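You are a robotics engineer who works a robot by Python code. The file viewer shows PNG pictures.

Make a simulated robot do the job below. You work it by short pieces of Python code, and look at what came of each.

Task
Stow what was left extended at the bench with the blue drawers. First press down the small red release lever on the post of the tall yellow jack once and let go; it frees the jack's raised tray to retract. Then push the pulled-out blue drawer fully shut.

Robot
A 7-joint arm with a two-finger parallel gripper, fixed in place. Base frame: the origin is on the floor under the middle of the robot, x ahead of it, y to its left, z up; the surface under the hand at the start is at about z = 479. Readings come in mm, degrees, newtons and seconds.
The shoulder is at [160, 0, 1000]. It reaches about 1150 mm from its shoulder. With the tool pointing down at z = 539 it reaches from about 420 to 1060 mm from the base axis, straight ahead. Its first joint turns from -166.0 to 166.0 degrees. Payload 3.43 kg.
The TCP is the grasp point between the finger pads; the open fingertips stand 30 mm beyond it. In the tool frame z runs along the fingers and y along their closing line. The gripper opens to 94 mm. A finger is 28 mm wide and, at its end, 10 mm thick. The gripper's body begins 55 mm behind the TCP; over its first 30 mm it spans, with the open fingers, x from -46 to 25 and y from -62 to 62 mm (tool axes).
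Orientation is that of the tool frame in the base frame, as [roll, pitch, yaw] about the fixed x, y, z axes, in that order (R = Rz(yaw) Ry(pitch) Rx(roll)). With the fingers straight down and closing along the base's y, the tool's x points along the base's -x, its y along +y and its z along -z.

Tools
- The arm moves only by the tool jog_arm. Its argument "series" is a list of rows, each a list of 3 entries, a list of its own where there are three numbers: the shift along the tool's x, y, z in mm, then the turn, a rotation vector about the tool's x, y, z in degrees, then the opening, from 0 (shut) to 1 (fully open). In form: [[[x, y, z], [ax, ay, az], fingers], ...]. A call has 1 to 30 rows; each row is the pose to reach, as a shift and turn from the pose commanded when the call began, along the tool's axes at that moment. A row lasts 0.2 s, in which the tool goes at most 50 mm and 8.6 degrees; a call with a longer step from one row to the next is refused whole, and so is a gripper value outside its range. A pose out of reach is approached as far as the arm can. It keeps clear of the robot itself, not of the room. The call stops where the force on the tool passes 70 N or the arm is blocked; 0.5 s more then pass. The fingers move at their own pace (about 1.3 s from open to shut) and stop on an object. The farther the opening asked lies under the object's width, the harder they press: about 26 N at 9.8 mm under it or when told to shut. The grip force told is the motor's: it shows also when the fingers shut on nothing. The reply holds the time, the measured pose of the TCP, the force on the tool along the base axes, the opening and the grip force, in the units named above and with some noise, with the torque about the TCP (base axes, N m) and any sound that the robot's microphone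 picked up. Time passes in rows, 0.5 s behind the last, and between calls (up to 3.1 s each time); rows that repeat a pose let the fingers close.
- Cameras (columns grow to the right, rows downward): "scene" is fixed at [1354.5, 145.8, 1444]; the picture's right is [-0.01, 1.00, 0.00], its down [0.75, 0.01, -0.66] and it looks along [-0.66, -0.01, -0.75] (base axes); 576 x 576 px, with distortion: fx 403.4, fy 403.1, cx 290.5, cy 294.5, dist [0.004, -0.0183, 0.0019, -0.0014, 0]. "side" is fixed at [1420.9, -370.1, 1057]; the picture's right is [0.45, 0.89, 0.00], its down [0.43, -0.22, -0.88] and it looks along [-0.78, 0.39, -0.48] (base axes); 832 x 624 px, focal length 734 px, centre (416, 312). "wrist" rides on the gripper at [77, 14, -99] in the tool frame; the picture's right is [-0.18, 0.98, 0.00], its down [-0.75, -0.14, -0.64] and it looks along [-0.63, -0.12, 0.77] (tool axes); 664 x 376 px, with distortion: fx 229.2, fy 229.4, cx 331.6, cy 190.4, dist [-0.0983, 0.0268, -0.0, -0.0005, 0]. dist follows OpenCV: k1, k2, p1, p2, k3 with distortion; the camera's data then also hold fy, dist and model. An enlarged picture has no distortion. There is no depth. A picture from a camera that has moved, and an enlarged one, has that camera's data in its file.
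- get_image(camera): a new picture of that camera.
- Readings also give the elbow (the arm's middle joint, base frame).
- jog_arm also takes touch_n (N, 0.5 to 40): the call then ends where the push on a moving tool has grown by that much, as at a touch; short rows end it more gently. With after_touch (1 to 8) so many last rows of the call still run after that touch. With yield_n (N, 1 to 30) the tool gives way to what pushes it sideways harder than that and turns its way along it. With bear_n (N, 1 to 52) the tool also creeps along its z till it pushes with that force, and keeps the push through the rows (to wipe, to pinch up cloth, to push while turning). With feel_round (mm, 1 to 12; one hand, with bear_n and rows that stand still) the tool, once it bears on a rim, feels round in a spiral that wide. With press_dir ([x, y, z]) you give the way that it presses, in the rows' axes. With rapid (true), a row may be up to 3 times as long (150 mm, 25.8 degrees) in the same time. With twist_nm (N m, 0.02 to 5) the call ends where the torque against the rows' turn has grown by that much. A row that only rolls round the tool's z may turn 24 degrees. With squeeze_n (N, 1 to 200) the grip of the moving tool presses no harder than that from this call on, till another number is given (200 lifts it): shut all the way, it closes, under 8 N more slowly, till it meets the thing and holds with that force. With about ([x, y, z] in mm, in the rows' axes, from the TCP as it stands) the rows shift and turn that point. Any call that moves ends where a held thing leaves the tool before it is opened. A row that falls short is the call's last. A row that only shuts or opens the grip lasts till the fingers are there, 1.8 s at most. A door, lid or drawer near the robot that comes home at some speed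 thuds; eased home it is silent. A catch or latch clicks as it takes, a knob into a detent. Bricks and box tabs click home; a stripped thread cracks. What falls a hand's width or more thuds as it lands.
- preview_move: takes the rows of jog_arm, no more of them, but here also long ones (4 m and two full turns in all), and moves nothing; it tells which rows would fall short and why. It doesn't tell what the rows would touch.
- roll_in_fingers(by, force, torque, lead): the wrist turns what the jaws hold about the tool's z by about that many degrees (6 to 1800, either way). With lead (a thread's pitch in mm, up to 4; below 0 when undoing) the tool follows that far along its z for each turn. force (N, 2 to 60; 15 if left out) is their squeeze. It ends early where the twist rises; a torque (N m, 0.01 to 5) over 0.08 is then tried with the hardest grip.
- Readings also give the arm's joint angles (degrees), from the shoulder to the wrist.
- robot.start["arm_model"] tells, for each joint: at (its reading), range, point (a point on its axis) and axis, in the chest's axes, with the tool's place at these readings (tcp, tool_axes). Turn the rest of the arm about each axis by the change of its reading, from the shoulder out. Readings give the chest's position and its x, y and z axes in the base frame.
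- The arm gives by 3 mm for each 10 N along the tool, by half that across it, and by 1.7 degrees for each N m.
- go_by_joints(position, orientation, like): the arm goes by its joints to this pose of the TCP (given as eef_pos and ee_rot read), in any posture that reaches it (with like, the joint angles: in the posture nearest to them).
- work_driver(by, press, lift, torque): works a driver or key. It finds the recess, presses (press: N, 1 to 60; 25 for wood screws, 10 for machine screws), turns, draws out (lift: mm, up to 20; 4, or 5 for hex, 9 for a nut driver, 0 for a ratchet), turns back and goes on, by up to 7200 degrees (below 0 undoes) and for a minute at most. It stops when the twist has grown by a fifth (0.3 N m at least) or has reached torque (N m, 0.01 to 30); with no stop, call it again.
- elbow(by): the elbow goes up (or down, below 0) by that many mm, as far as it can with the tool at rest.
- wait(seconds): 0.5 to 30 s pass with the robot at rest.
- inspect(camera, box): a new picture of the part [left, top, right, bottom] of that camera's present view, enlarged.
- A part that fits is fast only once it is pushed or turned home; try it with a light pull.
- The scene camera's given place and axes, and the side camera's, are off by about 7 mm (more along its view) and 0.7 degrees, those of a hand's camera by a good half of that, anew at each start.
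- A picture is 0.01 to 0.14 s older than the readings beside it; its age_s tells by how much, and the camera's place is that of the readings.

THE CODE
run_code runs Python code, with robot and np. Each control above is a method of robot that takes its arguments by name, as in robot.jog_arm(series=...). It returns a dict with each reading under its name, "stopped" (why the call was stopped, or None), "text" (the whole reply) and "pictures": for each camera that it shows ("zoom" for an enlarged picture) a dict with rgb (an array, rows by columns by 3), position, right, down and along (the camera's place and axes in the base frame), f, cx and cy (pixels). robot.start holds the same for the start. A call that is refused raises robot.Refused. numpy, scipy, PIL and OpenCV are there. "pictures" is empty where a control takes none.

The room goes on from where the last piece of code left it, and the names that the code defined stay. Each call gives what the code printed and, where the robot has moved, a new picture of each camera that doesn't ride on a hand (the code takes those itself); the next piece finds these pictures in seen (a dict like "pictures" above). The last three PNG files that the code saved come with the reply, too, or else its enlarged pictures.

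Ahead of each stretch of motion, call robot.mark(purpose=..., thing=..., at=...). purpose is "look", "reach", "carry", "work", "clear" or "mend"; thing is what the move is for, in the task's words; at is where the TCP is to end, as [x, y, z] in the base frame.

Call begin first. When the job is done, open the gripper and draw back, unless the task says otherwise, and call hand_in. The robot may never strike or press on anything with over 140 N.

Request:
begin()

```text
The code runs in /workdir/runs/start0.
time_s: 0.0
eef_pos: [264.2, 445.5, 809.0]
ee_rot: [179.9, 0.0, 180.0]
wrist_force: [-0.3, 1.3, 0.2]
moment: [0.02, -0.02, 0.02]
gripper_width: 94.3
grip_force: 0.1
joint angles: [-76.8, 28.0, 0.2, 132.9, -0.3, 19.0, 77.2]
elbow: [220.9, 264.3, 1418.9]
chest position: [159.9, 0.9, 999.0]
chest axes: [[1.0, 0.0, -0.0004], [0.0, 1.0, -0.0001], [0.0004, 0.0001, 1.0]]
at 0 s; pictures: scene, side
```

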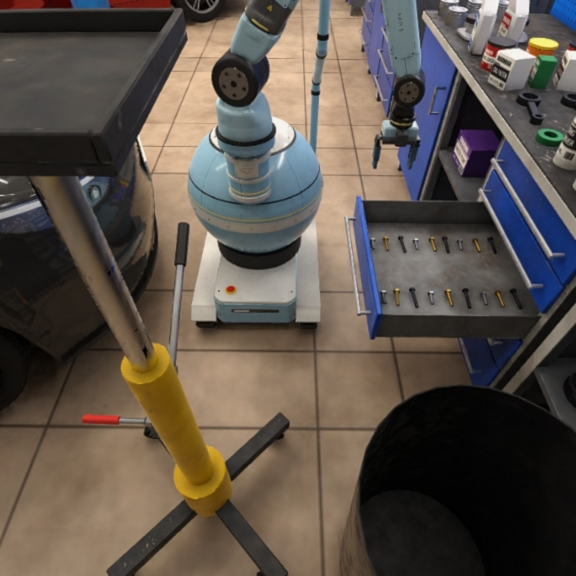

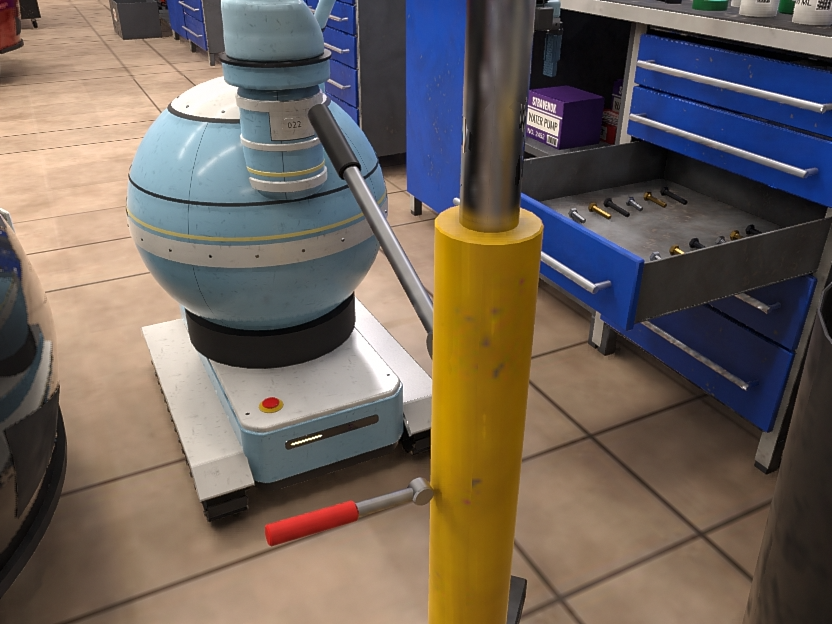

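```python
s=robot.start
print(s.keys())
print(s['text'])
print(s['arm_model'])
for k,v in s['pictures'].items():
    print(k,{a:b for a,b in v.items() if a!='rgb'})
from PIL import Image
r=robot.get_image(camera='wrist')
print(r['pictures'].keys())
w=r['pictures']['wrist']
print({a:b for a,b in w.items() if a!='rgb'})
Image.fromarray(w['rgb']).save('w.png')
Image.fromarray(s['pictures']['scene']['rgb']).resize((1152,1152),Image.LANCZOS).save('sc.png')
```

```text
dict_keys(['stopped', 'text', 'time_s', 'eef_pos', 'ee_rot', 'wrist_force', 'moment', 'gripper_width', 'grip_force', 'joint angles', 'elbow', 'chest position', 'chest axes', 'pictures', 'arm_model'])
time_s: 0.0
eef_pos: [264.2, 445.5, 809.0]
ee_rot: [179.9, 0.0, 180.0]
wrist_force: [-0.3, 1.3, 0.2]
moment: [0.02, -0.02, 0.02]
gripper_width: 94.3
grip_force: 0.1
joint angles: [-76.8, 28.0, 0.2, 132.9, -0.3, 19.0, 77.2]
elbow: [220.9, 264.3, 1418.9]
chest position: [159.9, 0.9, 999.0]
chest axes: [[1.0, 0.0, -0.0004], [0.0, 1.0, -0.0001], [0.0004, 0.0001, 1.0]]
{'at': [-76.75, 28.03, 0.19, 132.91, -0.3, 19.05, 77.2], 'range': [[-164.0, 164.0], [-84.0, 118.0], [-147.0, 147.0], [2.0, 147.0], [-164.0, 164.0], [-115.0, 115.0], [-172.0, 172.0]], 'point': [[-0.3, -0.1, -158.5], [-0.4, -0.1, 1.5], [15.7, 68.3, 133.5], [61.7, 264.7, 421.2], [81.2, 349.1, 301.5], [103.0, 444.8, 17.6], [103.0, 444.8, -52.4]], 'axis': [[0.0004, 0.0001, -1.0], [-0.9734, 0.2292, -0.0003], [0.1074, 0.4574, 0.8827], [-0.9741, 0.2263, 0.0013], [0.0727, 0.3184, -0.9452], [-0.9752, 0.2215, -0.0004], [0.0005, 0.0001, -1.0]], 'slides': [False, False, False, False, False, False, False], 'tcp': [103.1, 444.8, -187.4], 'tool_axes': [[-1.0, 0.0, -0.0005], [0.0, 1.0, 0.0001], [0.0005, 0.0001, -1.0]]}
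scene {'position': array([1354.5,  145.8, 1444. ]), 'right': array([-0.0128,  0.9999,  0.    ]), 'down': array([ 0.7502,  0.0096, -0.6611]), 'along': array([-0.6611, -0.0085, -0.7503]), 'f': 403.4, 'cx': 290.5, 'cy': 294.5, 'fy': 403.1, 'dist': array([ 0.004 , -0.0183,  0.0019, -0.0014,  0.    ]), 'model': 'radial', 'age_s': 0.113}
wrist {'position': array([186.1, 459.1, 909.2]), 'right': array([1.834e-01, 9.830e-01, 6.000e-04]), 'down': array([ 0.7531, -0.1409,  0.6425]), 'along': array([ 0.6318, -0.1175, -0.7662]), 'f': 229.2, 'cx': 331.6, 'cy': 190.4, 'fy': 229.4, 'dist': array([-0.0983,  0.0268, -0.    , -0.0005,  0.    ]), 'model': 'radial', 'age_s': 0.036}
side {'position': array([1420.9, -370.1, 1057. ]), 'right': array([0.4501, 0.893 , 0.    ]), 'down': array([ 0.4318, -0.2177, -0.8753]), 'along': array([-0.7816,  0.394 , -0.4835]), 'f': 734.0, 'cx': 416.0, 'cy': 312.0, 'age_s': 0.075}
dict_keys(['wrist'])
{'position': array([186.1, 459.1, 909.2]), 'right': array([1.834e-01, 9.830e-01, 6.000e-04]), 'down': array([ 0.7531, -0.1409,  0.6425]), 'along': array([ 0.6318, -0.1175, -0.7662]), 'f': 229.2, 'cx': 331.6, 'cy': 190.4, 'fy': 229.4, 'dist': array([-0.0983,  0.0268, -0.    , -0.0005,  0.    ]), 'model': 'radial', 'age_s': 0.036}
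at 0 s; pictures: w.png, sc.png
```

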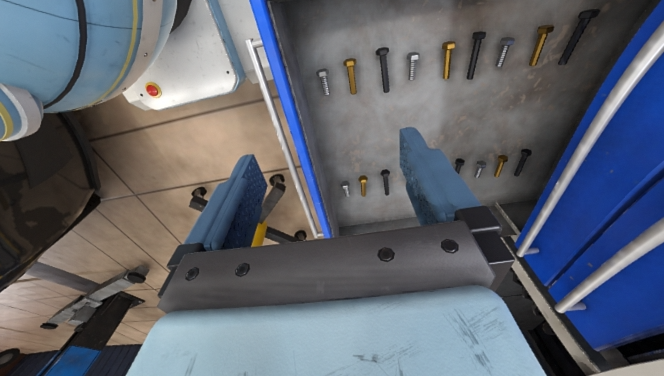

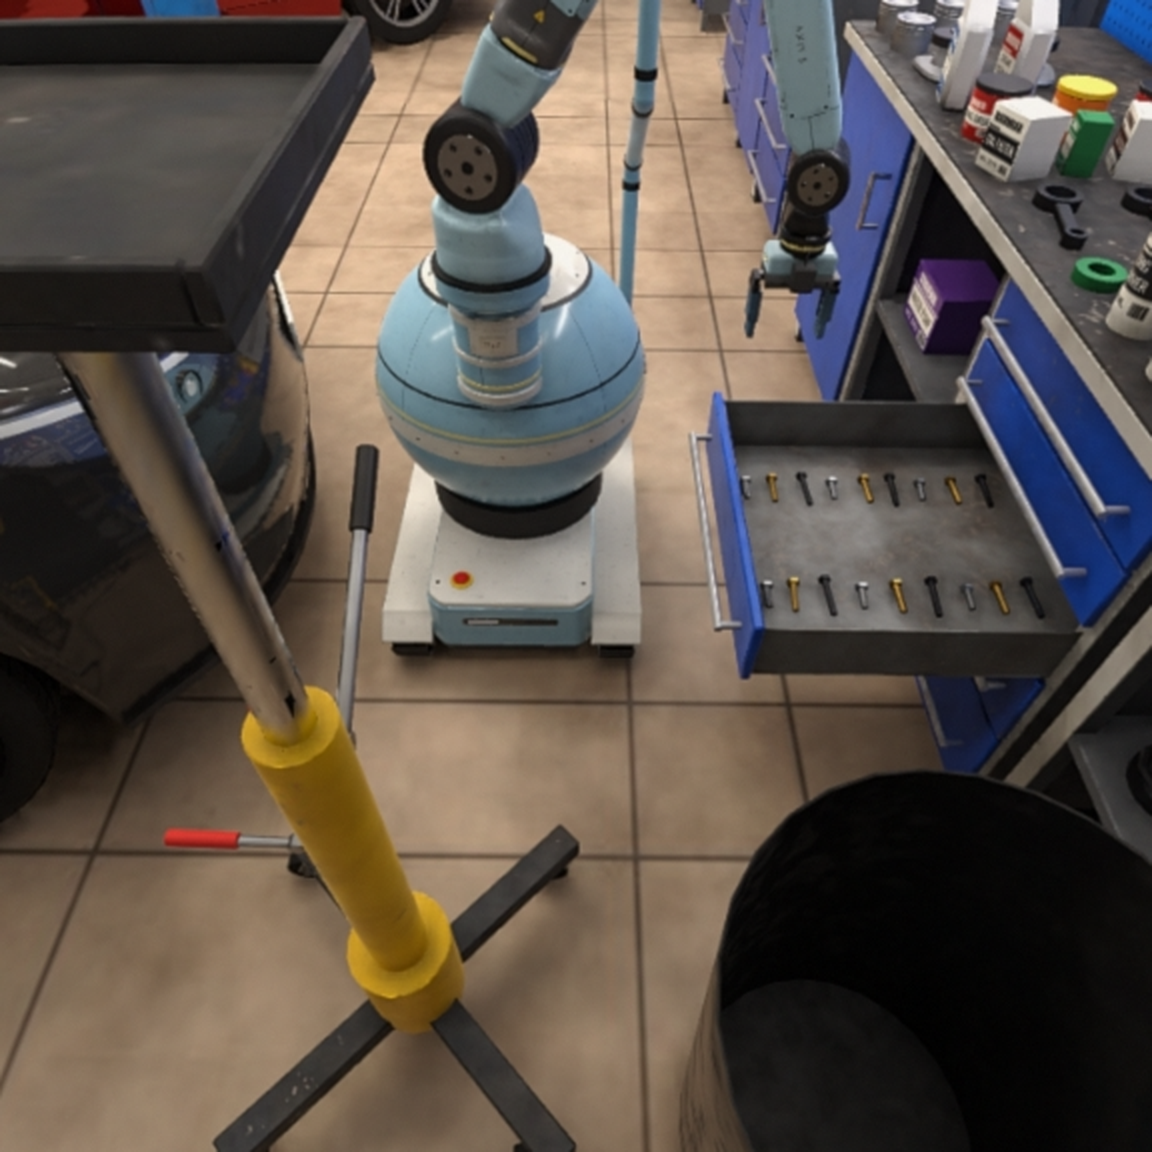

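```python
import cv2
from scipy.spatial.transform import Rotation as Rot
def ray(c,u,v):
    K=np.array([[c['f'],0,c['cx']],[0,c.get('fy',c['f']),c['cy']],[0,0,1]])
    d=c.get('dist',np.zeros(5))
    if d is None: d=np.zeros(5)
    p=cv2.undistortPoints(np.array([[[u,v]]],float),K,np.array(d,float))[0,0]
    r=p[0]*np.array(c['right'])+p[1]*np.array(c['down'])+np.array(c['along'])
    return np.array(c['position'],float),r/np.linalg.norm(r)
def tri(*obs):
    A=np.zeros((3,3));b=np.zeros(3);rs=[]
    for c,u,v in obs:
        o,d=ray(c,u,v);M=np.eye(3)-np.outer(d,d);A+=M;b+=M@o;rs.append((o,M))
    p=np.linalg.solve(A,b)
    return p.round(1),[round(float(np.linalg.norm(M@(p-o))),1) for o,M in rs]
def proj(c,P):
    K=np.array([[c['f'],0,c['cx']],[0,c.get('fy',c['f']),c['cy']],[0,0,1]])
    R=np.array([c['right'],c['down'],c['along']])
    q=(np.atleast_2d(P)-c['position'])@R.T
    return cv2.projectPoints(q.astype(float),np.zeros(3),np.zeros(3),K,np.array(c.get('dist',np.zeros(5)),float))[0][:,0]
def onplane(c,u,v,ax,val):
    o,d=ray(c,u,v);return (o+d*(val-o[ax])/d[ax]).round(1)
SC=s['pictures']['scene'];SD=s['pictures']['side'];W0=w
z1=robot.inspect(camera='scene',box=[70,340,214,484])['pictures']['zoom']
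z2=robot.inspect(camera='side',box=[250,420,490,600])['pictures']['zoom']
z3=robot.inspect(camera='side',box=[280,80,600,400])['pictures']['zoom']
for i,z in enumerate([z1,z2,z3]):
    print(z['rgb'].shape,{a:b for a,b in z.items() if a!='rgb'})
    Image.fromarray(z['rgb']).save(f'z{i}.png')
```

```text
(576, 576, 3) {'position': array([1354.5,  145.8, 1444. ]), 'right': array([-0.0128,  0.9999,  0.    ]), 'down': array([ 0.7502,  0.0096, -0.6611]), 'along': array([-0.6611, -0.0085, -0.7503]), 'f': 1614.2, 'cx': 880.9, 'cy': -181.1, 'age_s': 0.113}
(624, 832, 3) {'position': array([1420.9, -370.1, 1057. ]), 'right': array([0.4501, 0.893 , 0.    ]), 'down': array([ 0.4318, -0.2177, -0.8753]), 'along': array([-0.7816,  0.394 , -0.4835]), 'f': 2544.4, 'cx': 575.5, 'cy': -374.4, 'age_s': 0.075}
(624, 832, 3) {'position': array([1420.9, -370.1, 1057. ]), 'right': array([0.4501, 0.893 , 0.    ]), 'down': array([ 0.4318, -0.2177, -0.8753]), 'along': array([-0.7816,  0.394 , -0.4835]), 'f': 1431.2, 'cx': 369.2, 'cy': 452.4, 'age_s': 0.075}
at 0 s; pictures: z0.png, z1.png, z2.png
```

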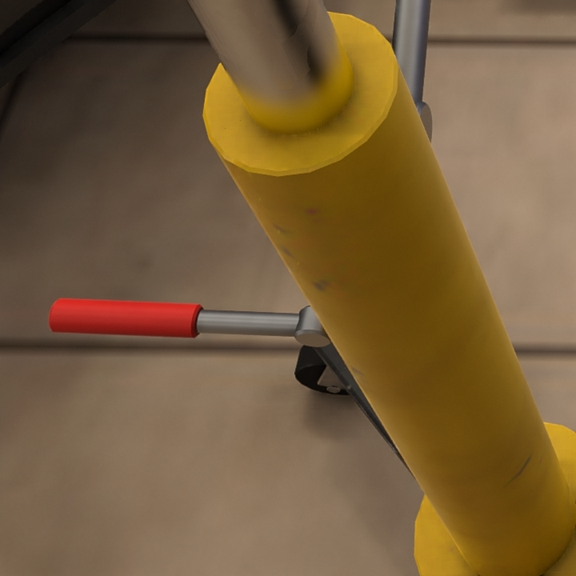

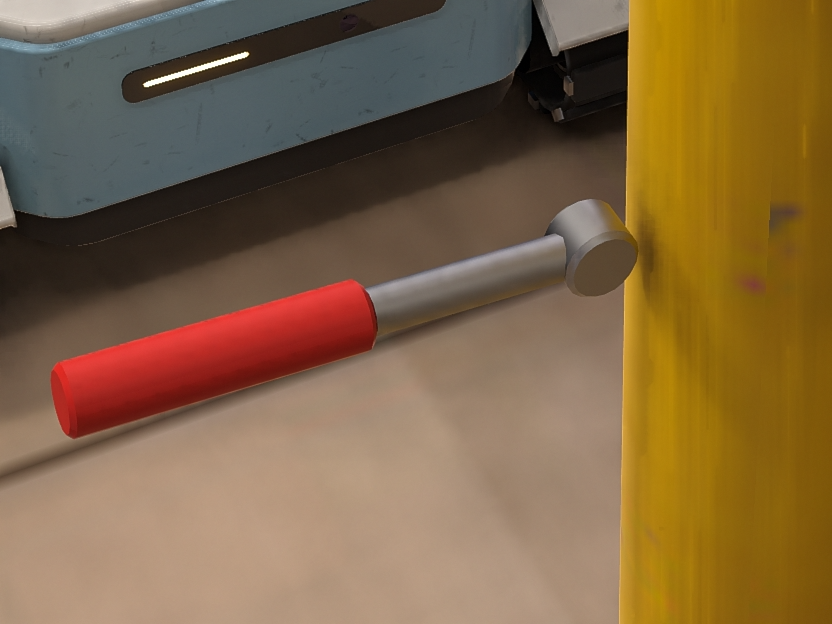

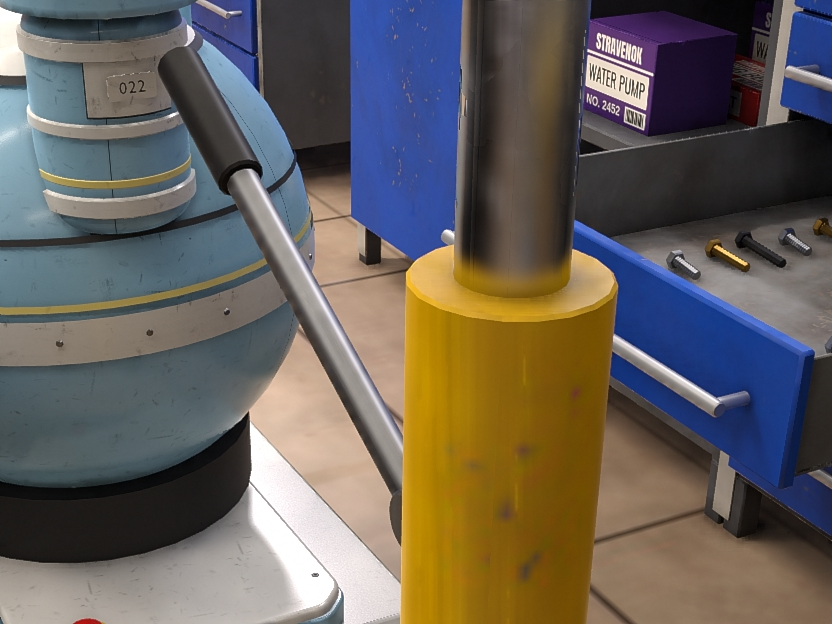

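```python
print('red tip',tri((z1,51,315),(z2,63,399)))
print('red inner',tri((z1,198,321),(z2,365,314)))
print('hub',tri((z1,314,326),(z2,592,247)))
print('post top',tri((z1,301,93),(z3,512,281)))
print('pump tip',tri((SC,184,224),(z3,177,55)))
print('pump black end',tri((SC,180.5,264),(z3,241,177)))
print('pump low',tri((z1,410,110),(z3,410,505)))
z4=robot.inspect(camera='scene',box=[330,180,500,350])['pictures']['zoom']
z5=robot.inspect(camera='side',box=[512,110,832,350])['pictures']['zoom']
z6=robot.inspect(camera='scene',box=[406,180,576,350])['pictures']['zoom']
for i,z in enumerate([z4,z5,z6]):
    Image.fromarray(z['rgb']).save(f'z{i}.png')
```

```text
red tip (array([1000.8, -289.3,  638.3]), [5.0, 5.0])
red inner (array([ 998.8, -216.3,  629.4]), [4.4, 4.4])
hub (array([ 998.8, -156.3,  625.2]), [4.3, 4.3])
post top (array([ 998.2, -100.4,  857.2]), [3.7, 3.7])
pump tip (array([ 639.1, -100.9,  864.7]), [3.8, 3.8])
pump black end (array([ 724.1, -100.4,  819.5]), [5.9, 5.9])
pump low (array([ 922.6, -100.7,  719.2]), [3.4, 3.4])
at 0 s; pictures: z0.png, z1.png, z2.png
```

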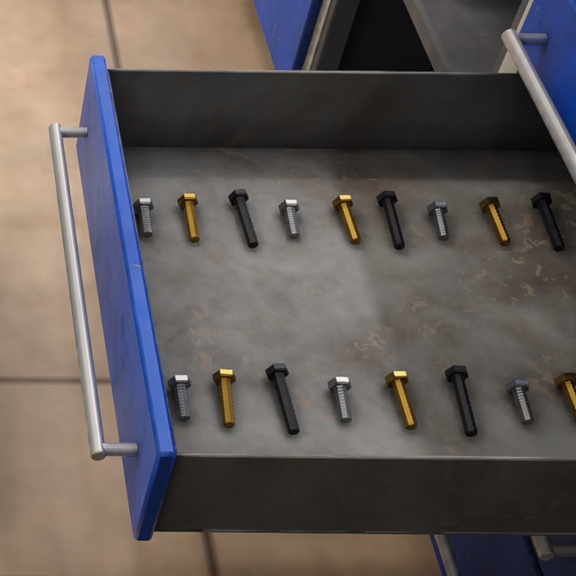

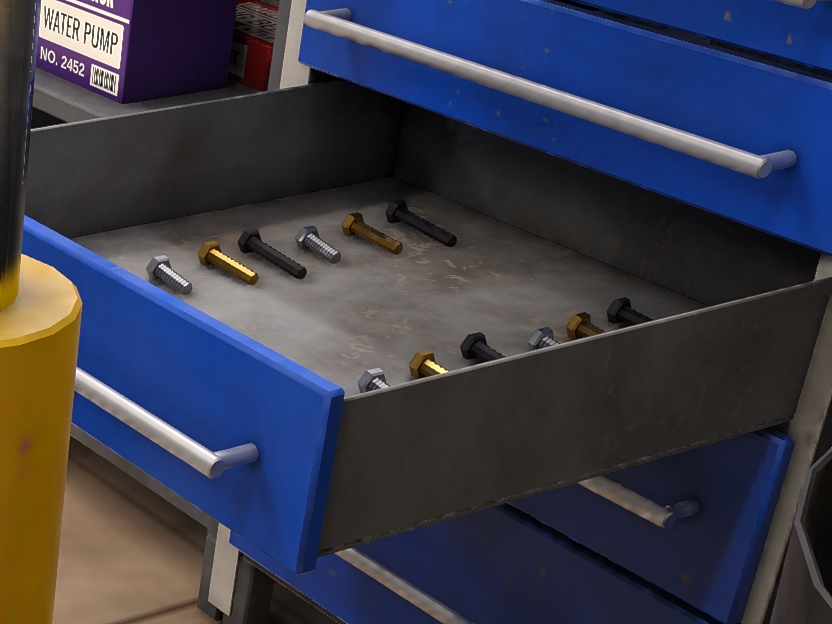

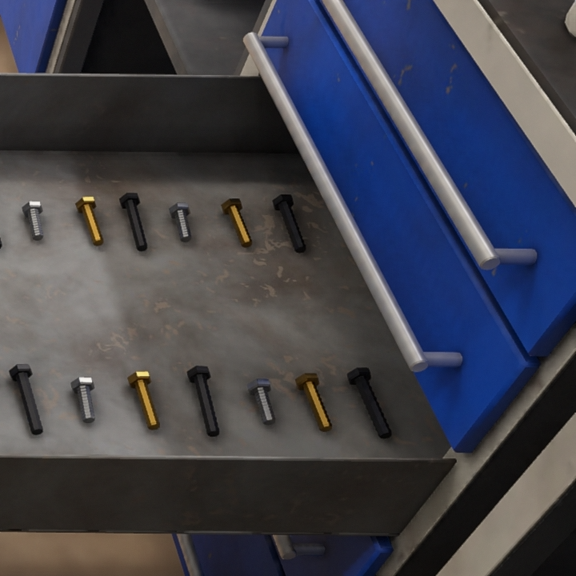

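```python
print('handle near end',tri((z4,98,455),(z5,216,468),(W0,318,237)))
print('handle near end',tri((z4,98,455),(z5,216,468)))
print('handle far end',tri((z4,55,126),(z3,446,237),(W0,249,41)))
print('handle far end',tri((z4,55,126),(z3,446,237)))
print('post foot near',tri((z4,135,449),(z5,254,453)))
print('front top near',tri((z4,168,455),(z5,337,393)))
print('front bottom near',tri((z4,143,539),(z5,305,572)))
print('handle2 near end',tri((z6,419,366),(z5,763,168)))
print('handle2 far end',tri((z6,250,38),(z5,308,18)))
print('handle2 foot',tri((z6,460,359),(z5,791,158)))
print('handle1 near end',tri((z6,490,262),(SD,825,109)))
# tray
for z in (1200,1250,1280,1300,1320):
    print(z,[onplane(SC,u/2,v/2,2,z) for u,v in [(365,17),(210,270),(0,17),(0,268),(233,350),(375,75)]])
print('column top',onplane(SC,55,178,0,1020))
print('estop',tri((SC,230.5,289),(SD,271,402)))
print('bin', [onplane(SC,u/2,v/2,2,850) for u,v in [(920,772),(722,1000),(1152,865)]])
print('TCP proj',proj(SC,np.array([[264.2,445.5-52,779],[264.2,445.5+52,779]])), proj(SD,np.array([[264.2,445.5-52,779],[264.2,445.5+52,779]])))
z7=robot.inspect(camera='scene',box=[350,90,446,186])['pictures']['zoom']
z8=robot.inspect(camera='side',box=[480,0,640,120])['pictures']['zoom']
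z9=robot.inspect(camera='scene',box=[0,0,220,220])['pictures']['zoom']
for i,z in enumerate([z7,z8,z9]):
    Image.fromarray(z['rgb']).save(f'z{i}.png')
print(proj(z7,np.array([[264.2,445.5-52,779],[264.2,445.5+52,779]])), proj(z8,np.array([[264.2,445.5-52,779],[264.2,445.5+52,779]])))
```

```text
handle near end (array([635.8, 336.4, 538.1]), [6.3, 4.5, 3.9])
handle near end (array([633.4, 335.5, 536.1]), [5.0, 5.0])
handle far end (array([196.9, 334.5, 540.3]), [10.0, 6.3, 5.3])
handle far end (array([187.1, 335.5, 536. ]), [7.6, 7.6])
post foot near (array([628.2, 367.7, 537.1]), [5.9, 5.9])
front top near (array([678.5, 378.8, 594.6]), [4.1, 4.1])
front bottom near (array([676.7, 377.6, 475.1]), [4.8, 4.8])
handle2 near end (array([631.8, 773.9, 655.5]), [3.6, 3.6])
handle2 far end (array([187.7, 773.6, 656.5]), [5.0, 5.0])
handle2 foot (array([624.8, 809.3, 655.6]), [4.4, 4.4])
handle1 near end (array([633.7, 774.7, 768.2]), [4.7, 4.7])
1200 [array([ 305.7, -103.5, 1200. ]), array([ 878. ,  -90.3, 1200. ]), array([ 282. , -524.3, 1200. ]), array([ 874.8, -224.3, 1200. ]), array([ 967.6,  -49. , 1200. ]), array([ 503.6,  -56.2, 1200. ])]
1250 [array([ 520.6,  -52.4, 1250. ]), array([ 975.6,  -41.9, 1250. ]), array([ 501.8, -387. , 1250. ]), array([ 973.1, -148.4, 1250. ]), array([1046.9,   -9.1, 1250. ]), array([ 678. ,  -14.8, 1250. ])]
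1280 [array([ 649.6,  -21.8, 1280. ]), array([1034.2,  -12.9, 1280. ]), array([ 633.6, -304.6, 1280. ]), array([1032.1, -102.9, 1280. ]), array([1094.4,   14.8, 1280. ]), array([ 782.6,   10. , 1280. ])]
1300 [array([ 735.5,   -1.3, 1300. ]), array([1073.3,    6.5, 1300. ]), array([ 721.5, -249.7, 1300. ]), array([1071.4,  -72.6, 1300. ]), array([1126.1,   30.8, 1300. ]), array([ 852.3,   26.6, 1300. ])]
1320 [array([ 821.5,   19.1, 1320. ]), array([1112.3,   25.8, 1320. ]), array([ 809.4, -194.7, 1320. ]), array([1110.7,  -42.3, 1320. ]), array([1157.9,   46.8, 1320. ]), array([ 922.1,   43.2, 1320. ])]
column top [1020.   -82.6 1229.6]
estop (array([ 269.3, -106.2,  232.8]), [7.6, 7.6])
bin [array([1026.9,  419.2,  850. ]), array([1200.5,  239.5,  850. ]), array([1103.5,  575.7,  850. ])]
TCP proj [[376.960944   170.35162947]
 [411.38190587 170.66536116]] [[504.37722594  80.53203115]
 [551.13921601  75.36388578]]
[[161.31250592 482.57968776]
 [366.17700518 484.00630161]] [[126.72545343 418.86116741]
 [369.86868925 391.98892382]]
at 0 s; pictures: z0.png, z1.png, z2.png
```

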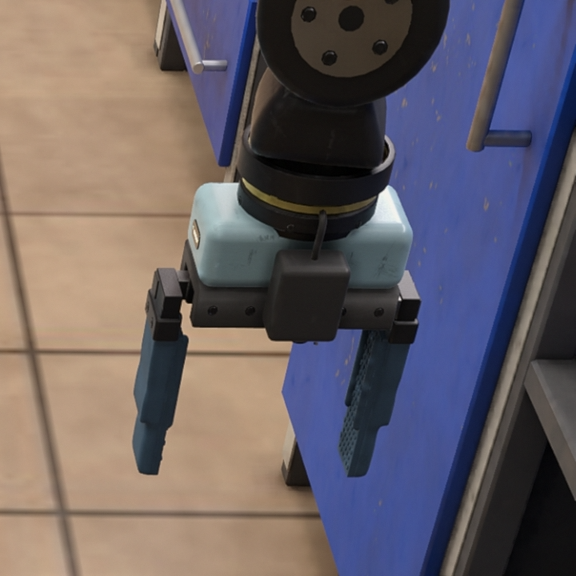

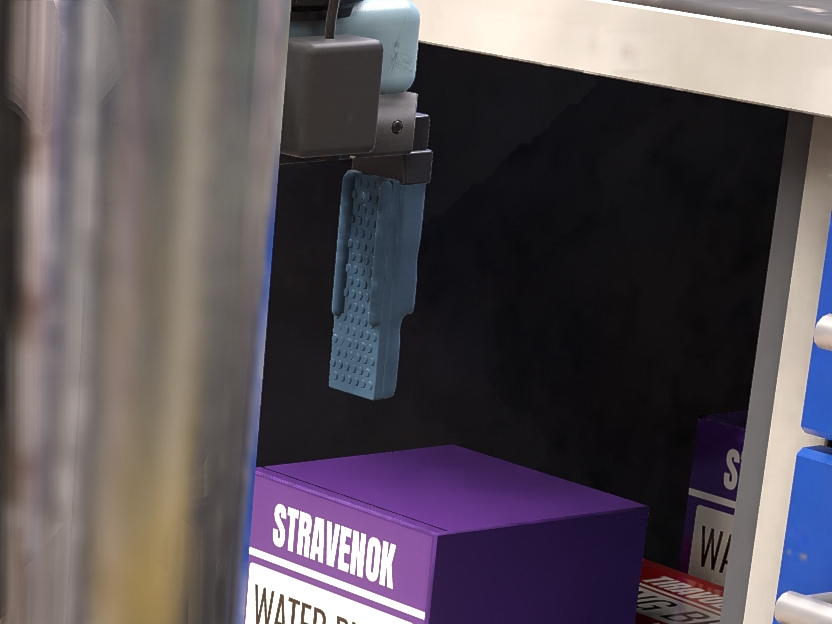

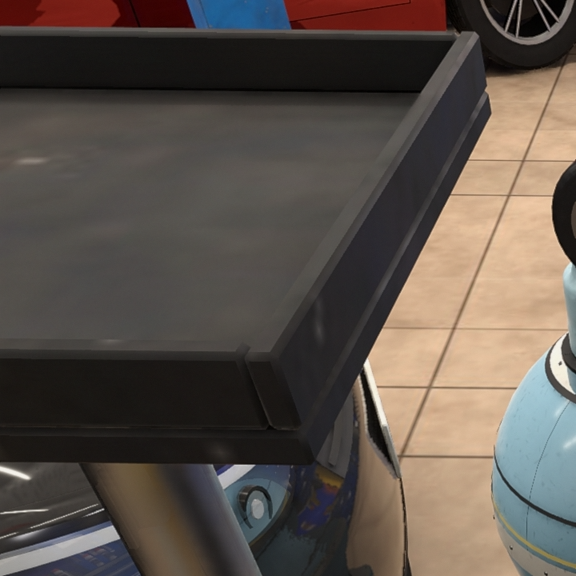

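```python
from scipy.optimize import least_squares
def adj(c,p):
    R=Rot.from_rotvec(np.radians(p[3:6])).as_matrix();d=dict(c)
    d['position']=c['position']+p[:3]
    for k in('right','down','along'): d[k]=R@c[k]
    return d
pts={'red tip':[(0,z1,51,315),(1,z2,63,399)],'red in':[(0,z1,198,321),(1,z2,365,314)],'hub':[(0,z1,314,326),(1,z2,592,247)],
'post':[(0,z1,301,93),(1,z3,512,281)],'pump':[(0,SC,184,224),(1,z3,177,55)],
'hn':[(0,z4,98,455),(1,z5,216,468)],'hf':[(0,z4,55,126),(1,z3,446,237),(2,W0,249,41)],'foot':[(0,z4,135,449),(1,z5,254,453)],
'ftn':[(0,z4,168,455),(1,z5,337,393)],'fbn':[(0,z4,143,539),(1,z5,305,572)],'h2n':[(0,z6,419,366),(1,z5,763,168),(2,W0,520,254)],'h2f':[(0,z6,250,38),(1,z5,308,18)],
'h2foot':[(0,z6,460,359),(1,z5,791,158),(2,W0,538,251)],'estop':[(0,SC,230.5,289),(1,SD,271,402),(2,W0,152,90)],
'b9':[(0,z6,283,201),(1,z5,397,211),(2,W0,588,14)],'b4':[(0,z4,289,205),(1,z5,159,268),(2,W0,413,57)],'b5':[(0,z4,345,201),(1,z5,210,254),(2,W0,449,46)]}
known=[(0,z7,149,469,[264.2,393.5,779]),(0,z7,355,472,[264.2,497.5,779]),(1,z8,362,392,[264.2,497.5,779])]
def bundle(pts,known):
    names=list(pts)
    x0=np.r_[np.zeros(18),np.concatenate([tri(*[o[1:] for o in pts[n]])[0] for n in names])]
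    def res(x):
        r=[]
        for i,n in enumerate(names):
            P=x[18+3*i:21+3*i]
            for k,c,u,v in pts[n]:
                r+=list((proj(adj(c,x[6*k:6*k+6]),P)[0]-[u,v])/c['f']/[0.0015,0.0012,0.005][k])
        for k,c,u,v,P in known:
            r+=list((proj(adj(c,x[6*k:6*k+6]),np.array(P))[0]-[u,v])/c['f']/0.0012)
        for k in range(3):
            f=0.55 if k==2 else 1
            r+=list(x[6*k:6*k+3]/(5*f))+list(x[6*k+3:6*k+6]/(0.45*f))
        return np.array(r)
    o=least_squares(res,x0)
    print(o.cost,o.x[:18].reshape(3,6).round(2))
    for i,n in enumerate(names): print(n,o.x[18+3*i:21+3*i].round(1))
    return o.x[:18].reshape(3,6)
CAL=bundle(pts,known)
SCc=adj(SC,CAL[0]);SDc=adj(SD,CAL[1])
for z in (1320,1330,1335):
    print(z,[onplane(adj(z9,CAL[0]),u,v,2,z) for u,v in [(478,33),(275,355)]])
for z in (300,500,700): print('car',z,[onplane(SCc,u,v,2,z) for u,v in [(138,140),(157,230),(140,290),(62,360),(25,380)]],[onplane(SDc,u,v,2,z) for u,v in [(5,212),(55,340),(65,440)]])
print(robot.preview_move(series=[[[-300,-400,-150],[0,0,0],0.5]]))
```

```text
11.009489944646417 [[ 0.03  1.34 -0.7   0.09 -0.31 -0.2 ]
 [-1.78 -0.45  1.95 -0.15  0.12 -0.17]
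 [-2.65  1.39  2.43  0.1   0.16  0.14]]
red tip [1001.  -287.3  637.6]
red in [ 998.9 -214.3  628.7]
hub [ 999.  -154.3  624.4]
post [998.8 -98.3 857.1]
pump [641.7 -98.  865. ]
hn [635.7 338.6 534.9]
hf [196.3 338.3 537.3]
foot [630.7 371.  535.8]
ftn [680.7 381.8 593.5]
fbn [678.7 380.8 473.5]
h2n [635.3 777.1 654.1]
h2f [193.6 776.4 655.5]
h2foot [629.5 811.3 655.2]
estop [ 264.6 -101.2  226.4]
b9 [253.7 851.1 492. ]
b4 [269.2 582.  494. ]
b5 [261.4 641.3 493.2]
1320 [array([ 838.4,   26.6, 1320. ]), array([1115.1,   28.2, 1320. ])]
1330 [array([ 880.2,   36.3, 1330. ]), array([1134.5,   37.9, 1330. ])]
1335 [array([ 901.2,   41.2, 1335. ]), array([1144.2,   42.7, 1335. ])]
car 300 [array([-793.4, -731.7,  300. ]), array([ -10.1, -446. ,  300. ]), array([ 340.8, -430.6,  300. ]), array([ 650.6, -608.2,  300. ]), array([ 725.2, -697.8,  300. ])] [array([-875.2, -526.2,  300. ]), array([ -37.6, -447.2,  300. ]), array([ 314. , -454.3,  300. ])]
car 500 [array([-417.6, -578. ,  500. ]), array([ 228.6, -342.2,  500. ]), array([ 518.1, -329.5,  500. ]), array([ 773.7, -476. ,  500. ]), array([ 835.3, -550. ,  500. ])] [array([-270.6, -485.1,  500. ]), array([ 346.3, -427. ,  500. ]), array([ 605.3, -432.3,  500. ])]
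car 700 [array([ -41.9, -424.2,  700. ]), array([ 467.3, -238.5,  700. ]), array([ 695.5, -228.5,  700. ]), array([ 896.9, -343.9,  700. ]), array([ 945.4, -402.2,  700. ])] [array([ 334. , -444.1,  700. ]), array([ 730.2, -406.8,  700. ]), array([ 896.5, -410.2,  700. ])]
{'stopped': None, 'text': 'every row is in reach', 'every row is in reach': '', 'pictures': {}}
at 0 s; pictures: scene, side
```

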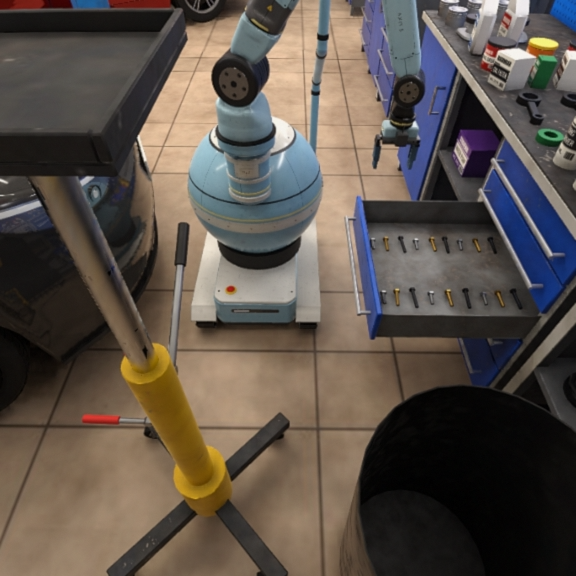

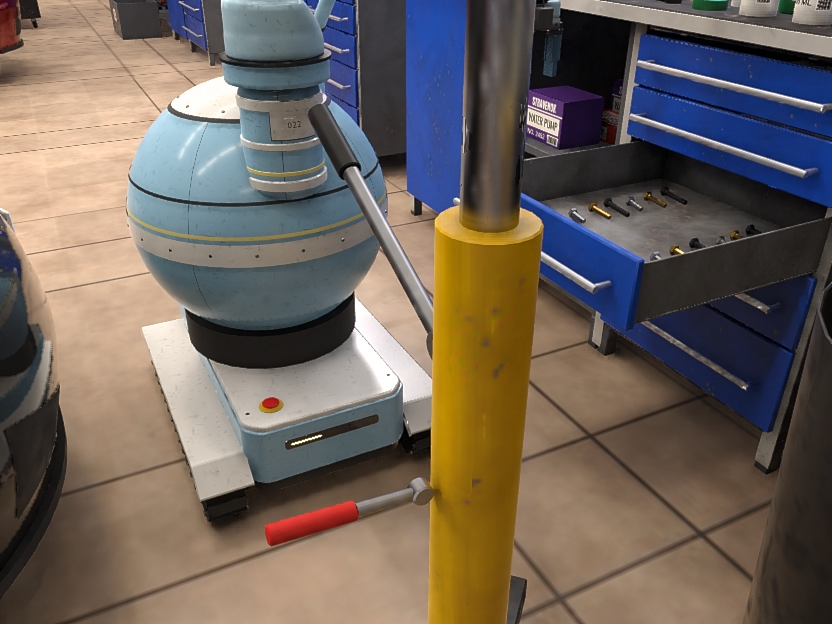

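```python
from scipy.interpolate import CubicSpline
AM=s['arm_model'];CH=np.array(s['chest position']);CA=np.array(s['chest axes']).T
def fk(q):
    R=np.eye(3);t=np.zeros(3);P=[];A=[]
    for i in range(7):
        p=np.array(AM['point'][i]);a=np.array(AM['axis'][i])
        P.append(R@p+t);A.append(R@a)
        Ri=Rot.from_rotvec(a*np.radians(q[i]-AM['at'][i])).as_matrix()
        t=R@(p-Ri@p)+t;R=R@Ri
    return np.array(P)+CH,np.array(A),R@AM['tcp']+t+CH,R@np.array(AM['tool_axes']).T
def ik(q,p,R,null=0):
    q=np.array(q,float)
    for _ in range(30):
        P,A,t,Rt=fk(q)
        J=np.vstack([np.cross(A,t-P).T/300,A.T])
        e=np.r_[(p-t)/300,Rot.from_matrix(R@Rt.T).as_rotvec()]
        Ji=J.T@np.linalg.inv(J@J.T+1e-4*np.eye(6))
        g=np.zeros(7);g[2]=-np.radians(q[2])*null
        q+=np.degrees(Ji@e+(np.eye(7)-Ji@J)@g)*0.7
    return q
def ori(tilt,yaw=0,roll=0):
    return Rot.from_euler('z',yaw,degrees=True).as_matrix()@Rot.from_euler('y',-tilt,degrees=True).as_matrix()@np.diag([-1.,1,-1])@Rot.from_euler('z',roll,degrees=True).as_matrix()
def path(keys,n,ramp=2.5):
    K=np.array(keys,float)
    d=np.r_[0,np.cumsum(np.linalg.norm(np.diff(K[:,:3],axis=0),axis=1))]
    D=CubicSpline(d,K,bc_type='natural')(np.linspace(0,d[-1],600))
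    Rs=Rot.from_matrix([ori(*k[3:]) for k in D])
    c=np.maximum(np.linalg.norm(np.diff(D[:,:3],axis=0),axis=1)/50,np.degrees((Rs[:-1].inv()*Rs[1:]).magnitude())/8.6)
    c=np.r_[0,np.cumsum(c)]
    v=np.minimum(1,np.minimum(np.arange(1,n+1),np.arange(n,0,-1))/ramp);u=np.cumsum(v)/v.sum()*c[-1]
    O=np.array([np.interp(u,c,D[:,j]) for j in range(D.shape[1])]).T
    return [(o[:3],ori(*o[3:])) for o in O]
CMD=[np.array([264.2,445.5,809.0]),ori(0)]
def rows(poses,g):
    p0,R0=CMD;g=np.broadcast_to(g,len(poses))
    return [[(R0.T@(p-p0)).round(2).tolist(),Rot.from_matrix(R0.T@R).as_rotvec(degrees=True).round(3).tolist(),float(gi)] for (p,R),gi in zip(poses,g)]
def seg(a,b,n=25): return np.linspace(a,b,n)
def dseg(X,a,b):
    a=np.array(a,float);b=np.array(b,float);t=np.clip((X-a)@(b-a)/((b-a)@(b-a)),0,1)
    return np.linalg.norm(X-a-t[:,None]*(b-a),axis=1)
def dbox(X,lo,hi): return np.linalg.norm(np.maximum(0,np.maximum(np.array(lo)-X,X-np.array(hi))),axis=1)
def body(q):
    P,A,t,R=fk(q)
    H=np.array([[0,0,15,20],[0,0,-15,22],[0,0,-40,25],[-10,35,-80,42],[-10,-35,-80,42],[0,30,-115,45],[0,-30,-115,45],[77,14,-99,35]],float)
    X=np.vstack([seg(P[1],P[3]),seg(P[3],P[5]),seg(P[5],t-R[:,2]*120,5),t+H[:,:3]@R.T])
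    return X,np.r_[np.full(25,60),np.full(25,50),np.full(5,45),H[:,3]]
def clear(q):
    X,r=body(q)
    return {k:int((v-r).min()) for k,v in dict(pump=dseg(X,[641,-98,865],[950,-98,705])-16,post=dseg(X,[999,-98,0],[999,-98,1300])-45,
      trayway=dbox(X,[865,-240,857],[1140,45,1335]),car=dbox(X,[-900,-2000,0],[700,-430,900]),ball=np.linalg.norm(X-[0,0,560],axis=1)-270,
      drawer=dbox(X,[150,330,473],[682,810,595]),bench=dbox(X,[-900,765,0],[1500,1400,920]),bin=dseg(X,[1250,490,0],[1250,490,850])-290).items()}
def sim(poses,q0,null=0,every=2):
    q=q0;pp,RR=CMD;mx=0;ma=0
    for i,(p,R) in enumerate(poses):
        q=ik(q,p,R,null);mx=max(mx,np.linalg.norm(p-pp));ma=max(ma,np.degrees(Rot.from_matrix(RR.T@R).magnitude()));pp,RR=p,R
        if i%every==every-1 or i==len(poses)-1: print(i,p.round(),q.round(),fk(q)[0][3].round(),clear(q))
    print('max step',mx,ma);return q
np.set_printoptions(suppress=True,linewidth=200)
P1=path([[264.2,445.5,809,0,0],[470,300,895,15,0],[630,70,960,33,0],[705,-130,955,48,0],[780,-255,875,63,0],[880,-272,740,76,0]],30)
q1=sim(P1,s['joint angles']);q1b=sim(P1,s['joint angles'],1,4)
print(robot.preview_move(series=rows(P1,1.0))['text'])
sim([(np.array([985,-262,z]),ori(78)) for z in (680,640,600,570)],q1,0,1);sim([(np.array([985,-262,z]),ori(78)) for z in (680,570)],q1b,1,1)
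```

```text
1 [302. 422. 825.] [-75.  26.  -3. 135.  -3.  19.  75.] [ 227.  246. 1431.] {'pump': 433, 'post': 730, 'trayway': 609, 'car': 382, 'ball': 138, 'drawer': 194, 'bench': 265, 'bin': 611}
3 [364. 383. 851.] [-73.  21.  -9. 137.  -9.  19.  73.] [ 231.  211. 1449.] {'pump': 433, 'post': 688, 'trayway': 542, 'car': 382, 'ball': 138, 'drawer': 220, 'bench': 305, 'bin': 560}
5 [424. 339. 876.] [-70.  18. -15. 139. -15.  18.  70.] [ 235.  177. 1462.] {'pump': 410, 'post': 619, 'trayway': 474, 'car': 382, 'ball': 138, 'drawer': 246, 'bench': 350, 'bin': 514}
7 [480. 290. 899.] [-68.  15. -22. 140. -22.  16.  67.] [ 237.  147. 1473.] {'pump': 351, 'post': 550, 'trayway': 407, 'car': 382, 'ball': 138, 'drawer': 272, 'bench': 401, 'bin': 477}
9 [531. 234. 921.] [-65.  12. -29. 141. -30.  13.  65.] [ 238.  119. 1480.] {'pump': 292, 'post': 483, 'trayway': 343, 'car': 382, 'ball': 138, 'drawer': 306, 'bench': 460, 'bin': 450}
11 [575. 172. 939.] [-62.  10. -37. 142. -37.   8.  63.] [ 239.   97. 1485.] {'pump': 235, 'post': 420, 'trayway': 286, 'car': 382, 'ball': 138, 'drawer': 346, 'bench': 523, 'bin': 433}
13 [613. 106. 954.] [-59.  10. -45. 142. -44.   2.  60.] [ 245.   83. 1486.] {'pump': 182, 'post': 363, 'trayway': 231, 'car': 382, 'ball': 138, 'drawer': 392, 'bench': 591, 'bin': 432}
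15 [645.  35. 965.] [-52.  11. -50. 142. -49.  -7.  56.] [ 260.   75. 1485.] {'pump': 123, 'post': 305, 'trayway': 191, 'car': 382, 'ball': 138, 'drawer': 443, 'bench': 662, 'bin': 447}
17 [672. -39. 968.] [-42.  15. -53. 141. -54. -19.  53.] [ 295.   77. 1476.] {'pump': 80, 'post': 258, 'trayway': 163, 'car': 339, 'ball': 138, 'drawer': 462, 'bench': 707, 'bin': 473}
19 [ 698. -112.  959.] [-32.  23. -55. 138. -55. -34.  49.] [ 360.   84. 1451.] {'pump': 70, 'post': 225, 'trayway': 136, 'car': 266, 'ball': 138, 'drawer': 462, 'bench': 706, 'bin': 505}
21 [ 727. -180.  936.] [-21.  33. -54. 134. -51. -50.  45.] [ 445.   73. 1405.] {'pump': 53, 'post': 207, 'trayway': 105, 'car': 191, 'ball': 138, 'drawer': 462, 'bench': 706, 'bin': 536}
23 [ 763. -238.  897.] [-11.  44. -50. 129. -44. -64.  42.] [ 524.   39. 1341.] {'pump': 75, 'post': 198, 'trayway': 69, 'car': 121, 'ball': 138, 'drawer': 462, 'bench': 708, 'bin': 558}
25 [ 806. -269.  841.] [ -5.  54. -44. 121. -34. -72.  39.] [ 583.    8. 1266.] {'pump': 87, 'post': 182, 'trayway': 38, 'car': 85, 'ball': 138, 'drawer': 462, 'bench': 708, 'bin': 556}
27 [ 852. -274.  778.] [ -2.  64. -39. 113. -25. -77.  37.] [ 621.   -9. 1193.] {'pump': 59, 'post': 155, 'trayway': 55, 'car': 87, 'ball': 138, 'drawer': 462, 'bench': 708, 'bin': 523}
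29 [ 880. -272.  740.] [ -1.  69. -36. 108. -20. -78.  35.] [ 636.  -17. 1150.] {'pump': 35, 'post': 137, 'trayway': 64, 'car': 100, 'ball': 138, 'drawer': 462, 'bench': 708, 'bin': 500}
max step 39.15131145662251 3.5854515562301916
3 [364. 383. 851.] [-65.  21.  -0. 137. -19.  20.  82.] [ 253.  200. 1449.] {'pump': 433, 'post': 688, 'trayway': 542, 'car': 382, 'ball': 138, 'drawer': 220, 'bench': 305, 'bin': 560}
7 [480. 290. 899.] [-48.  14.  -0. 140. -38.  19.  83.] [ 267.  118. 1475.] {'pump': 351, 'post': 550, 'trayway': 407, 'car': 382, 'ball': 138, 'drawer': 272, 'bench': 401, 'bin': 477}
11 [575. 172. 939.] [-28.   8.  -0. 142. -61.  13.  85.] [ 261.   54. 1487.] {'pump': 235, 'post': 420, 'trayway': 286, 'car': 382, 'ball': 138, 'drawer': 346, 'bench': 523, 'bin': 433}
15 [645.  35. 965.] [  -5.    7.    0.  142. -146.    6.  150.] [ 264.   10. 1489.] {'pump': 123, 'post': 305, 'trayway': 191, 'car': 382, 'ball': 138, 'drawer': 443, 'bench': 662, 'bin': 447}
19 [ 698. -112.  959.] [  16.   14.   -0.  138. -214.   21.  201.] [ 317.  -45. 1473.] {'pump': 70, 'post': 225, 'trayway': 136, 'car': 266, 'ball': 138, 'drawer': 462, 'bench': 708, 'bin': 505}
23 [ 763. -238.  897.] [  29.   32.   -0.  129. -218.   44.  194.] [ 421. -146. 1401.] {'pump': 75, 'post': 198, 'trayway': 69, 'car': 121, 'ball': 138, 'drawer': 462, 'bench': 708, 'bin': 558}
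27 [ 852. -274.  778.] [  29.   54.    0.  113. -212.   62.  187.] [ 534. -206. 1260.] {'pump': 84, 'post': 155, 'trayway': 55, 'car': 87, 'ball': 138, 'drawer': 462, 'bench': 708, 'bin': 536}
29 [ 880. -272.  740.] [  28.   60.    0.  108. -210.   65.  186.] [ 561. -209. 1212.] {'pump': 81, 'post': 137, 'trayway': 64, 'car': 100, 'ball': 138, 'drawer': 462, 'bench': 708, 'bin': 520}
max step 39.15131145662251 3.5854515562301916
every row is in reach
0 [ 985 -262  680] [  0.  77. -33.  89. -14. -68.  36.] [ 654.  -24. 1073.] {'pump': 11, 'post': 70, 'trayway': 72, 'car': 138, 'ball': 138, 'drawer': 462, 'bench': 708, 'bin': 462}
1 [ 985 -262  640] [  1.  81. -32.  86. -12. -69.  34.] [ 657.  -30. 1039.] {'pump': -7, 'post': 70, 'trayway': 84, 'car': 138, 'ball': 138, 'drawer': 462, 'bench': 708, 'bin': 460}
2 [ 985 -262  600] [  2.  85. -31.  82. -11. -69.  33.] [ 658.  -37. 1004.] {'pump': -26, 'post': 70, 'trayway': 96, 'car': 138, 'ball': 138, 'drawer': 462, 'bench': 708, 'bin': 457}
3 [ 985 -262  570] [  3.  88. -30.  79. -10. -69.  33.] [657. -43. 977.] {'pump': -40, 'post': 70, 'trayway': 106, 'car': 138, 'ball': 138, 'drawer': 462, 'bench': 708, 'bin': 456}
max step 1018.209158277414 78.0
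0 [ 985 -262  680] [  23.   71.    0.   89. -206.   60.  189.] [ 607. -187. 1122.] {'pump': 72, 'post': 70, 'trayway': 78, 'car': 137, 'ball': 138, 'drawer': 462, 'bench': 708, 'bin': 462}
1 [ 985 -262  570] [  23.   83.   -0.   79. -206.   61.  188.] [ 620. -193. 1019.] {'pump': 56, 'post': 70, 'trayway': 116, 'car': 137, 'ball': 138, 'drawer': 462, 'bench': 708, 'bin': 462}
max step 1018.209158277414 78.0
at 0 s; pictures: scene, side
```

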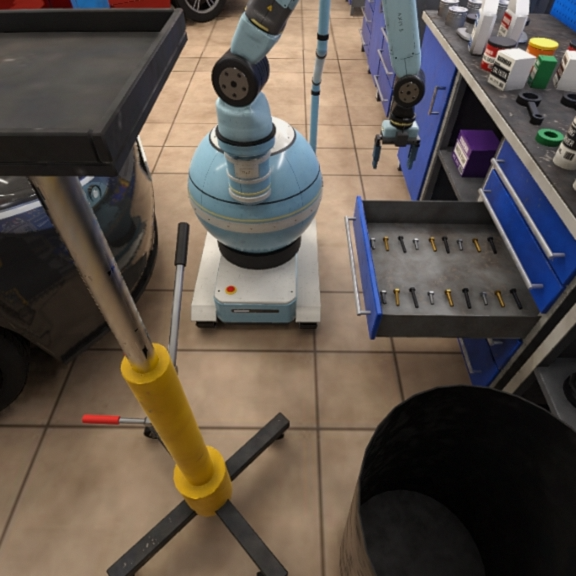

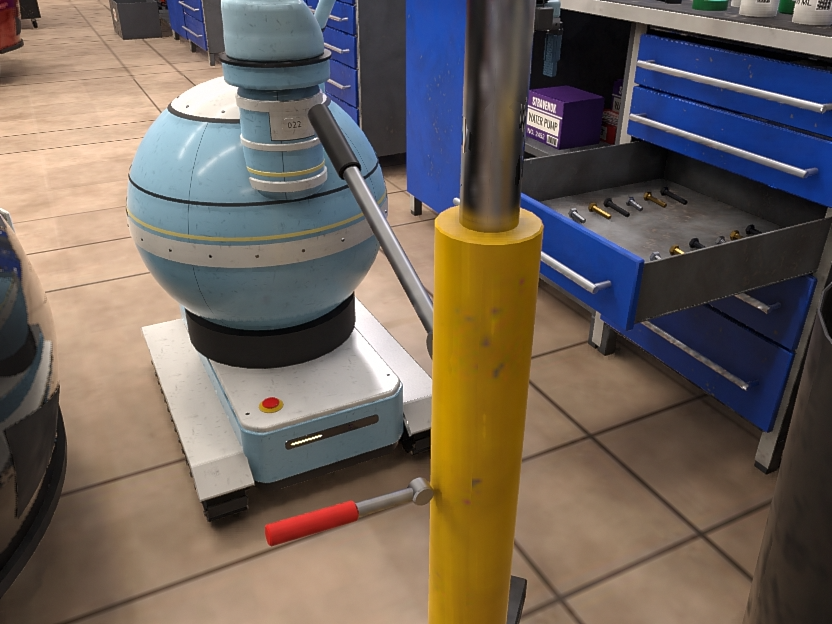

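```python
P1=path([[264.2,445.5,809,0,77,77],[470,315,890,20,46,46],[645,80,955,36,10,10],[715,-130,958,48,-8,-8],[770,-265,890,61,-8,-6]],25)
q1=sim(P1,s['joint angles']);q1b=sim(P1,s['joint angles'],1,2)
print(robot.preview_move(series=rows(P1,1.0))['text'])
```

```text
1 [304. 424. 825.] [-70.  25.   1. 136.  -1.  15.  72.] [ 242.  236. 1434.] {'pump': 433, 'post': 719, 'trayway': 594, 'car': 382, 'ball': 138, 'drawer': 195, 'bench': 269, 'bin': 608}
3 [370. 385. 851.] [-60.  20.   2. 140.  -3.   9.  64.] [ 265.  184. 1454.] {'pump': 433, 'post': 675, 'trayway': 530, 'car': 382, 'ball': 138, 'drawer': 221, 'bench': 316, 'bin': 553}
5 [434. 343. 876.] [-49.  16.   3. 143.  -6.   5.  57.] [ 275.  136. 1468.] {'pump': 391, 'post': 601, 'trayway': 456, 'car': 382, 'ball': 138, 'drawer': 246, 'bench': 366, 'bin': 506}
7 [494. 294. 899.] [-39.  13.   2. 144. -10.   1.  51.] [ 277.   97. 1477.] {'pump': 328, 'post': 529, 'trayway': 387, 'car': 382, 'ball': 138, 'drawer': 271, 'bench': 420, 'bin': 466}
9 [548. 237. 919.] [-31.  11.   0. 144. -15.  -1.  46.] [ 274.   70. 1482.] {'pump': 268, 'post': 461, 'trayway': 322, 'car': 382, 'ball': 138, 'drawer': 303, 'bench': 478, 'bin': 431}
11 [595. 174. 936.] [-27.   9.  -6. 143. -19.  -4.  41.] [ 272.   52. 1485.] {'pump': 212, 'post': 398, 'trayway': 265, 'car': 382, 'ball': 138, 'drawer': 342, 'bench': 539, 'bin': 413}
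13 [634. 104. 951.] [-24.   9. -13. 142. -23.  -7.  35.] [ 273.   41. 1486.] {'pump': 164, 'post': 342, 'trayway': 211, 'car': 382, 'ball': 138, 'drawer': 389, 'bench': 603, 'bin': 414}
15 [664.  31. 963.] [-22.  10. -20. 141. -25. -10.  29.] [ 280.   33. 1485.] {'pump': 122, 'post': 285, 'trayway': 171, 'car': 382, 'ball': 138, 'drawer': 444, 'bench': 670, 'bin': 433}
17 [689. -46. 968.] [-17.  12. -25. 139. -28. -14.  24.] [ 300.   25. 1480.] {'pump': 83, 'post': 239, 'trayway': 146, 'car': 335, 'ball': 138, 'drawer': 462, 'bench': 708, 'bin': 466}
19 [ 712. -123.  960.] [-11.  17. -29. 137. -31. -23.  22.] [ 343.   17. 1465.] {'pump': 65, 'post': 211, 'trayway': 121, 'car': 265, 'ball': 138, 'drawer': 462, 'bench': 708, 'bin': 503}
21 [ 739. -193.  932.] [ -4.  26. -30. 134. -33. -37.  21.] [ 412.   -4. 1432.] {'pump': 49, 'post': 201, 'trayway': 93, 'car': 189, 'ball': 138, 'drawer': 462, 'bench': 708, 'bin': 531}
23 [ 764. -252.  898.] [  3.  35. -29. 129. -34. -49.  22.] [ 475.  -38. 1387.] {'pump': 81, 'post': 206, 'trayway': 68, 'car': 119, 'ball': 138, 'drawer': 462, 'bench': 708, 'bin': 558}
24 [ 770. -265.  890.] [  5.  37. -29. 127. -34. -52.  23.] [ 487.  -48. 1375.] {'pump': 88, 'post': 209, 'trayway': 66, 'car': 104, 'ball': 138, 'drawer': 462, 'bench': 708, 'bin': 564}
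max step 40.368891599520055 3.4108577390684407
1 [304. 424. 825.] [-71.  25.   0. 136.   0.  15.  71.] [ 240.  237. 1434.] {'pump': 433, 'post': 721, 'trayway': 596, 'car': 382, 'ball': 138, 'drawer': 195, 'bench': 269, 'bin': 608}
3 [370. 385. 851.] [-61.  20.   0. 140.   0.   9.  61.] [ 261.  186. 1454.] {'pump': 433, 'post': 675, 'trayway': 530, 'car': 382, 'ball': 138, 'drawer': 221, 'bench': 316, 'bin': 553}
5 [434. 343. 876.] [-51.  16.   0. 143.   1.   5.  50.] [ 272.  139. 1468.] {'pump': 391, 'post': 601, 'trayway': 456, 'car': 382, 'ball': 138, 'drawer': 246, 'bench': 366, 'bin': 506}
7 [494. 294. 899.] [-40.  13.   1. 144.   1.   1.  40.] [ 276.   99. 1477.] {'pump': 328, 'post': 529, 'trayway': 387, 'car': 382, 'ball': 138, 'drawer': 271, 'bench': 420, 'bin': 466}
9 [548. 237. 919.] [-30.  11.   1. 144.  -6.  -1.  37.] [ 275.   68. 1482.] {'pump': 268, 'post': 461, 'trayway': 322, 'car': 382, 'ball': 138, 'drawer': 303, 'bench': 478, 'bin': 431}
11 [595. 174. 936.] [-22.   9.  -0. 143.  -7.  -4.  29.] [ 274.   46. 1485.] {'pump': 212, 'post': 398, 'trayway': 265, 'car': 382, 'ball': 138, 'drawer': 342, 'bench': 539, 'bin': 413}
13 [634. 104. 951.] [-12.   9.  -0. 142.  -5.  -6.  17.] [ 276.   26. 1486.] {'pump': 164, 'post': 342, 'trayway': 211, 'car': 382, 'ball': 138, 'drawer': 389, 'bench': 603, 'bin': 414}
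15 [664.  31. 963.] [ -3.   9.  -0. 141.  -5.  -9.   9.] [ 281.    7. 1486.] {'pump': 122, 'post': 285, 'trayway': 171, 'car': 382, 'ball': 138, 'drawer': 444, 'bench': 670, 'bin': 433}
17 [689. -46. 968.] [  6.  11.  -0. 139.  -9. -13.   3.] [ 295.  -13. 1482.] {'pump': 83, 'post': 239, 'trayway': 146, 'car': 335, 'ball': 138, 'drawer': 462, 'bench': 708, 'bin': 466}
19 [ 712. -123.  960.] [ 14.  15.  -0. 137. -14. -20.   1.] [ 327.  -42. 1470.] {'pump': 65, 'post': 211, 'trayway': 121, 'car': 265, 'ball': 138, 'drawer': 462, 'bench': 708, 'bin': 503}
21 [ 739. -193.  932.] [ 22.  23.  -0. 134. -21. -31.   2.] [ 377.  -87. 1442.] {'pump': 49, 'post': 201, 'trayway': 93, 'car': 189, 'ball': 138, 'drawer': 462, 'bench': 708, 'bin': 531}
23 [ 764. -252.  898.] [ 28.  31.   0. 129. -26. -41.   3.] [ 422. -138. 1403.] {'pump': 81, 'post': 206, 'trayway': 68, 'car': 119, 'ball': 138, 'drawer': 462, 'bench': 708, 'bin': 558}
24 [ 770. -265.  890.] [ 29.  33.   0. 127. -27. -43.   4.] [ 431. -150. 1393.] {'pump': 88, 'post': 209, 'trayway': 66, 'car': 104, 'ball': 138, 'drawer': 462, 'bench': 708, 'bin': 564}
max step 40.368891599520055 3.4108577390684407
every row is in reach
at 0 s; pictures: scene, side
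```

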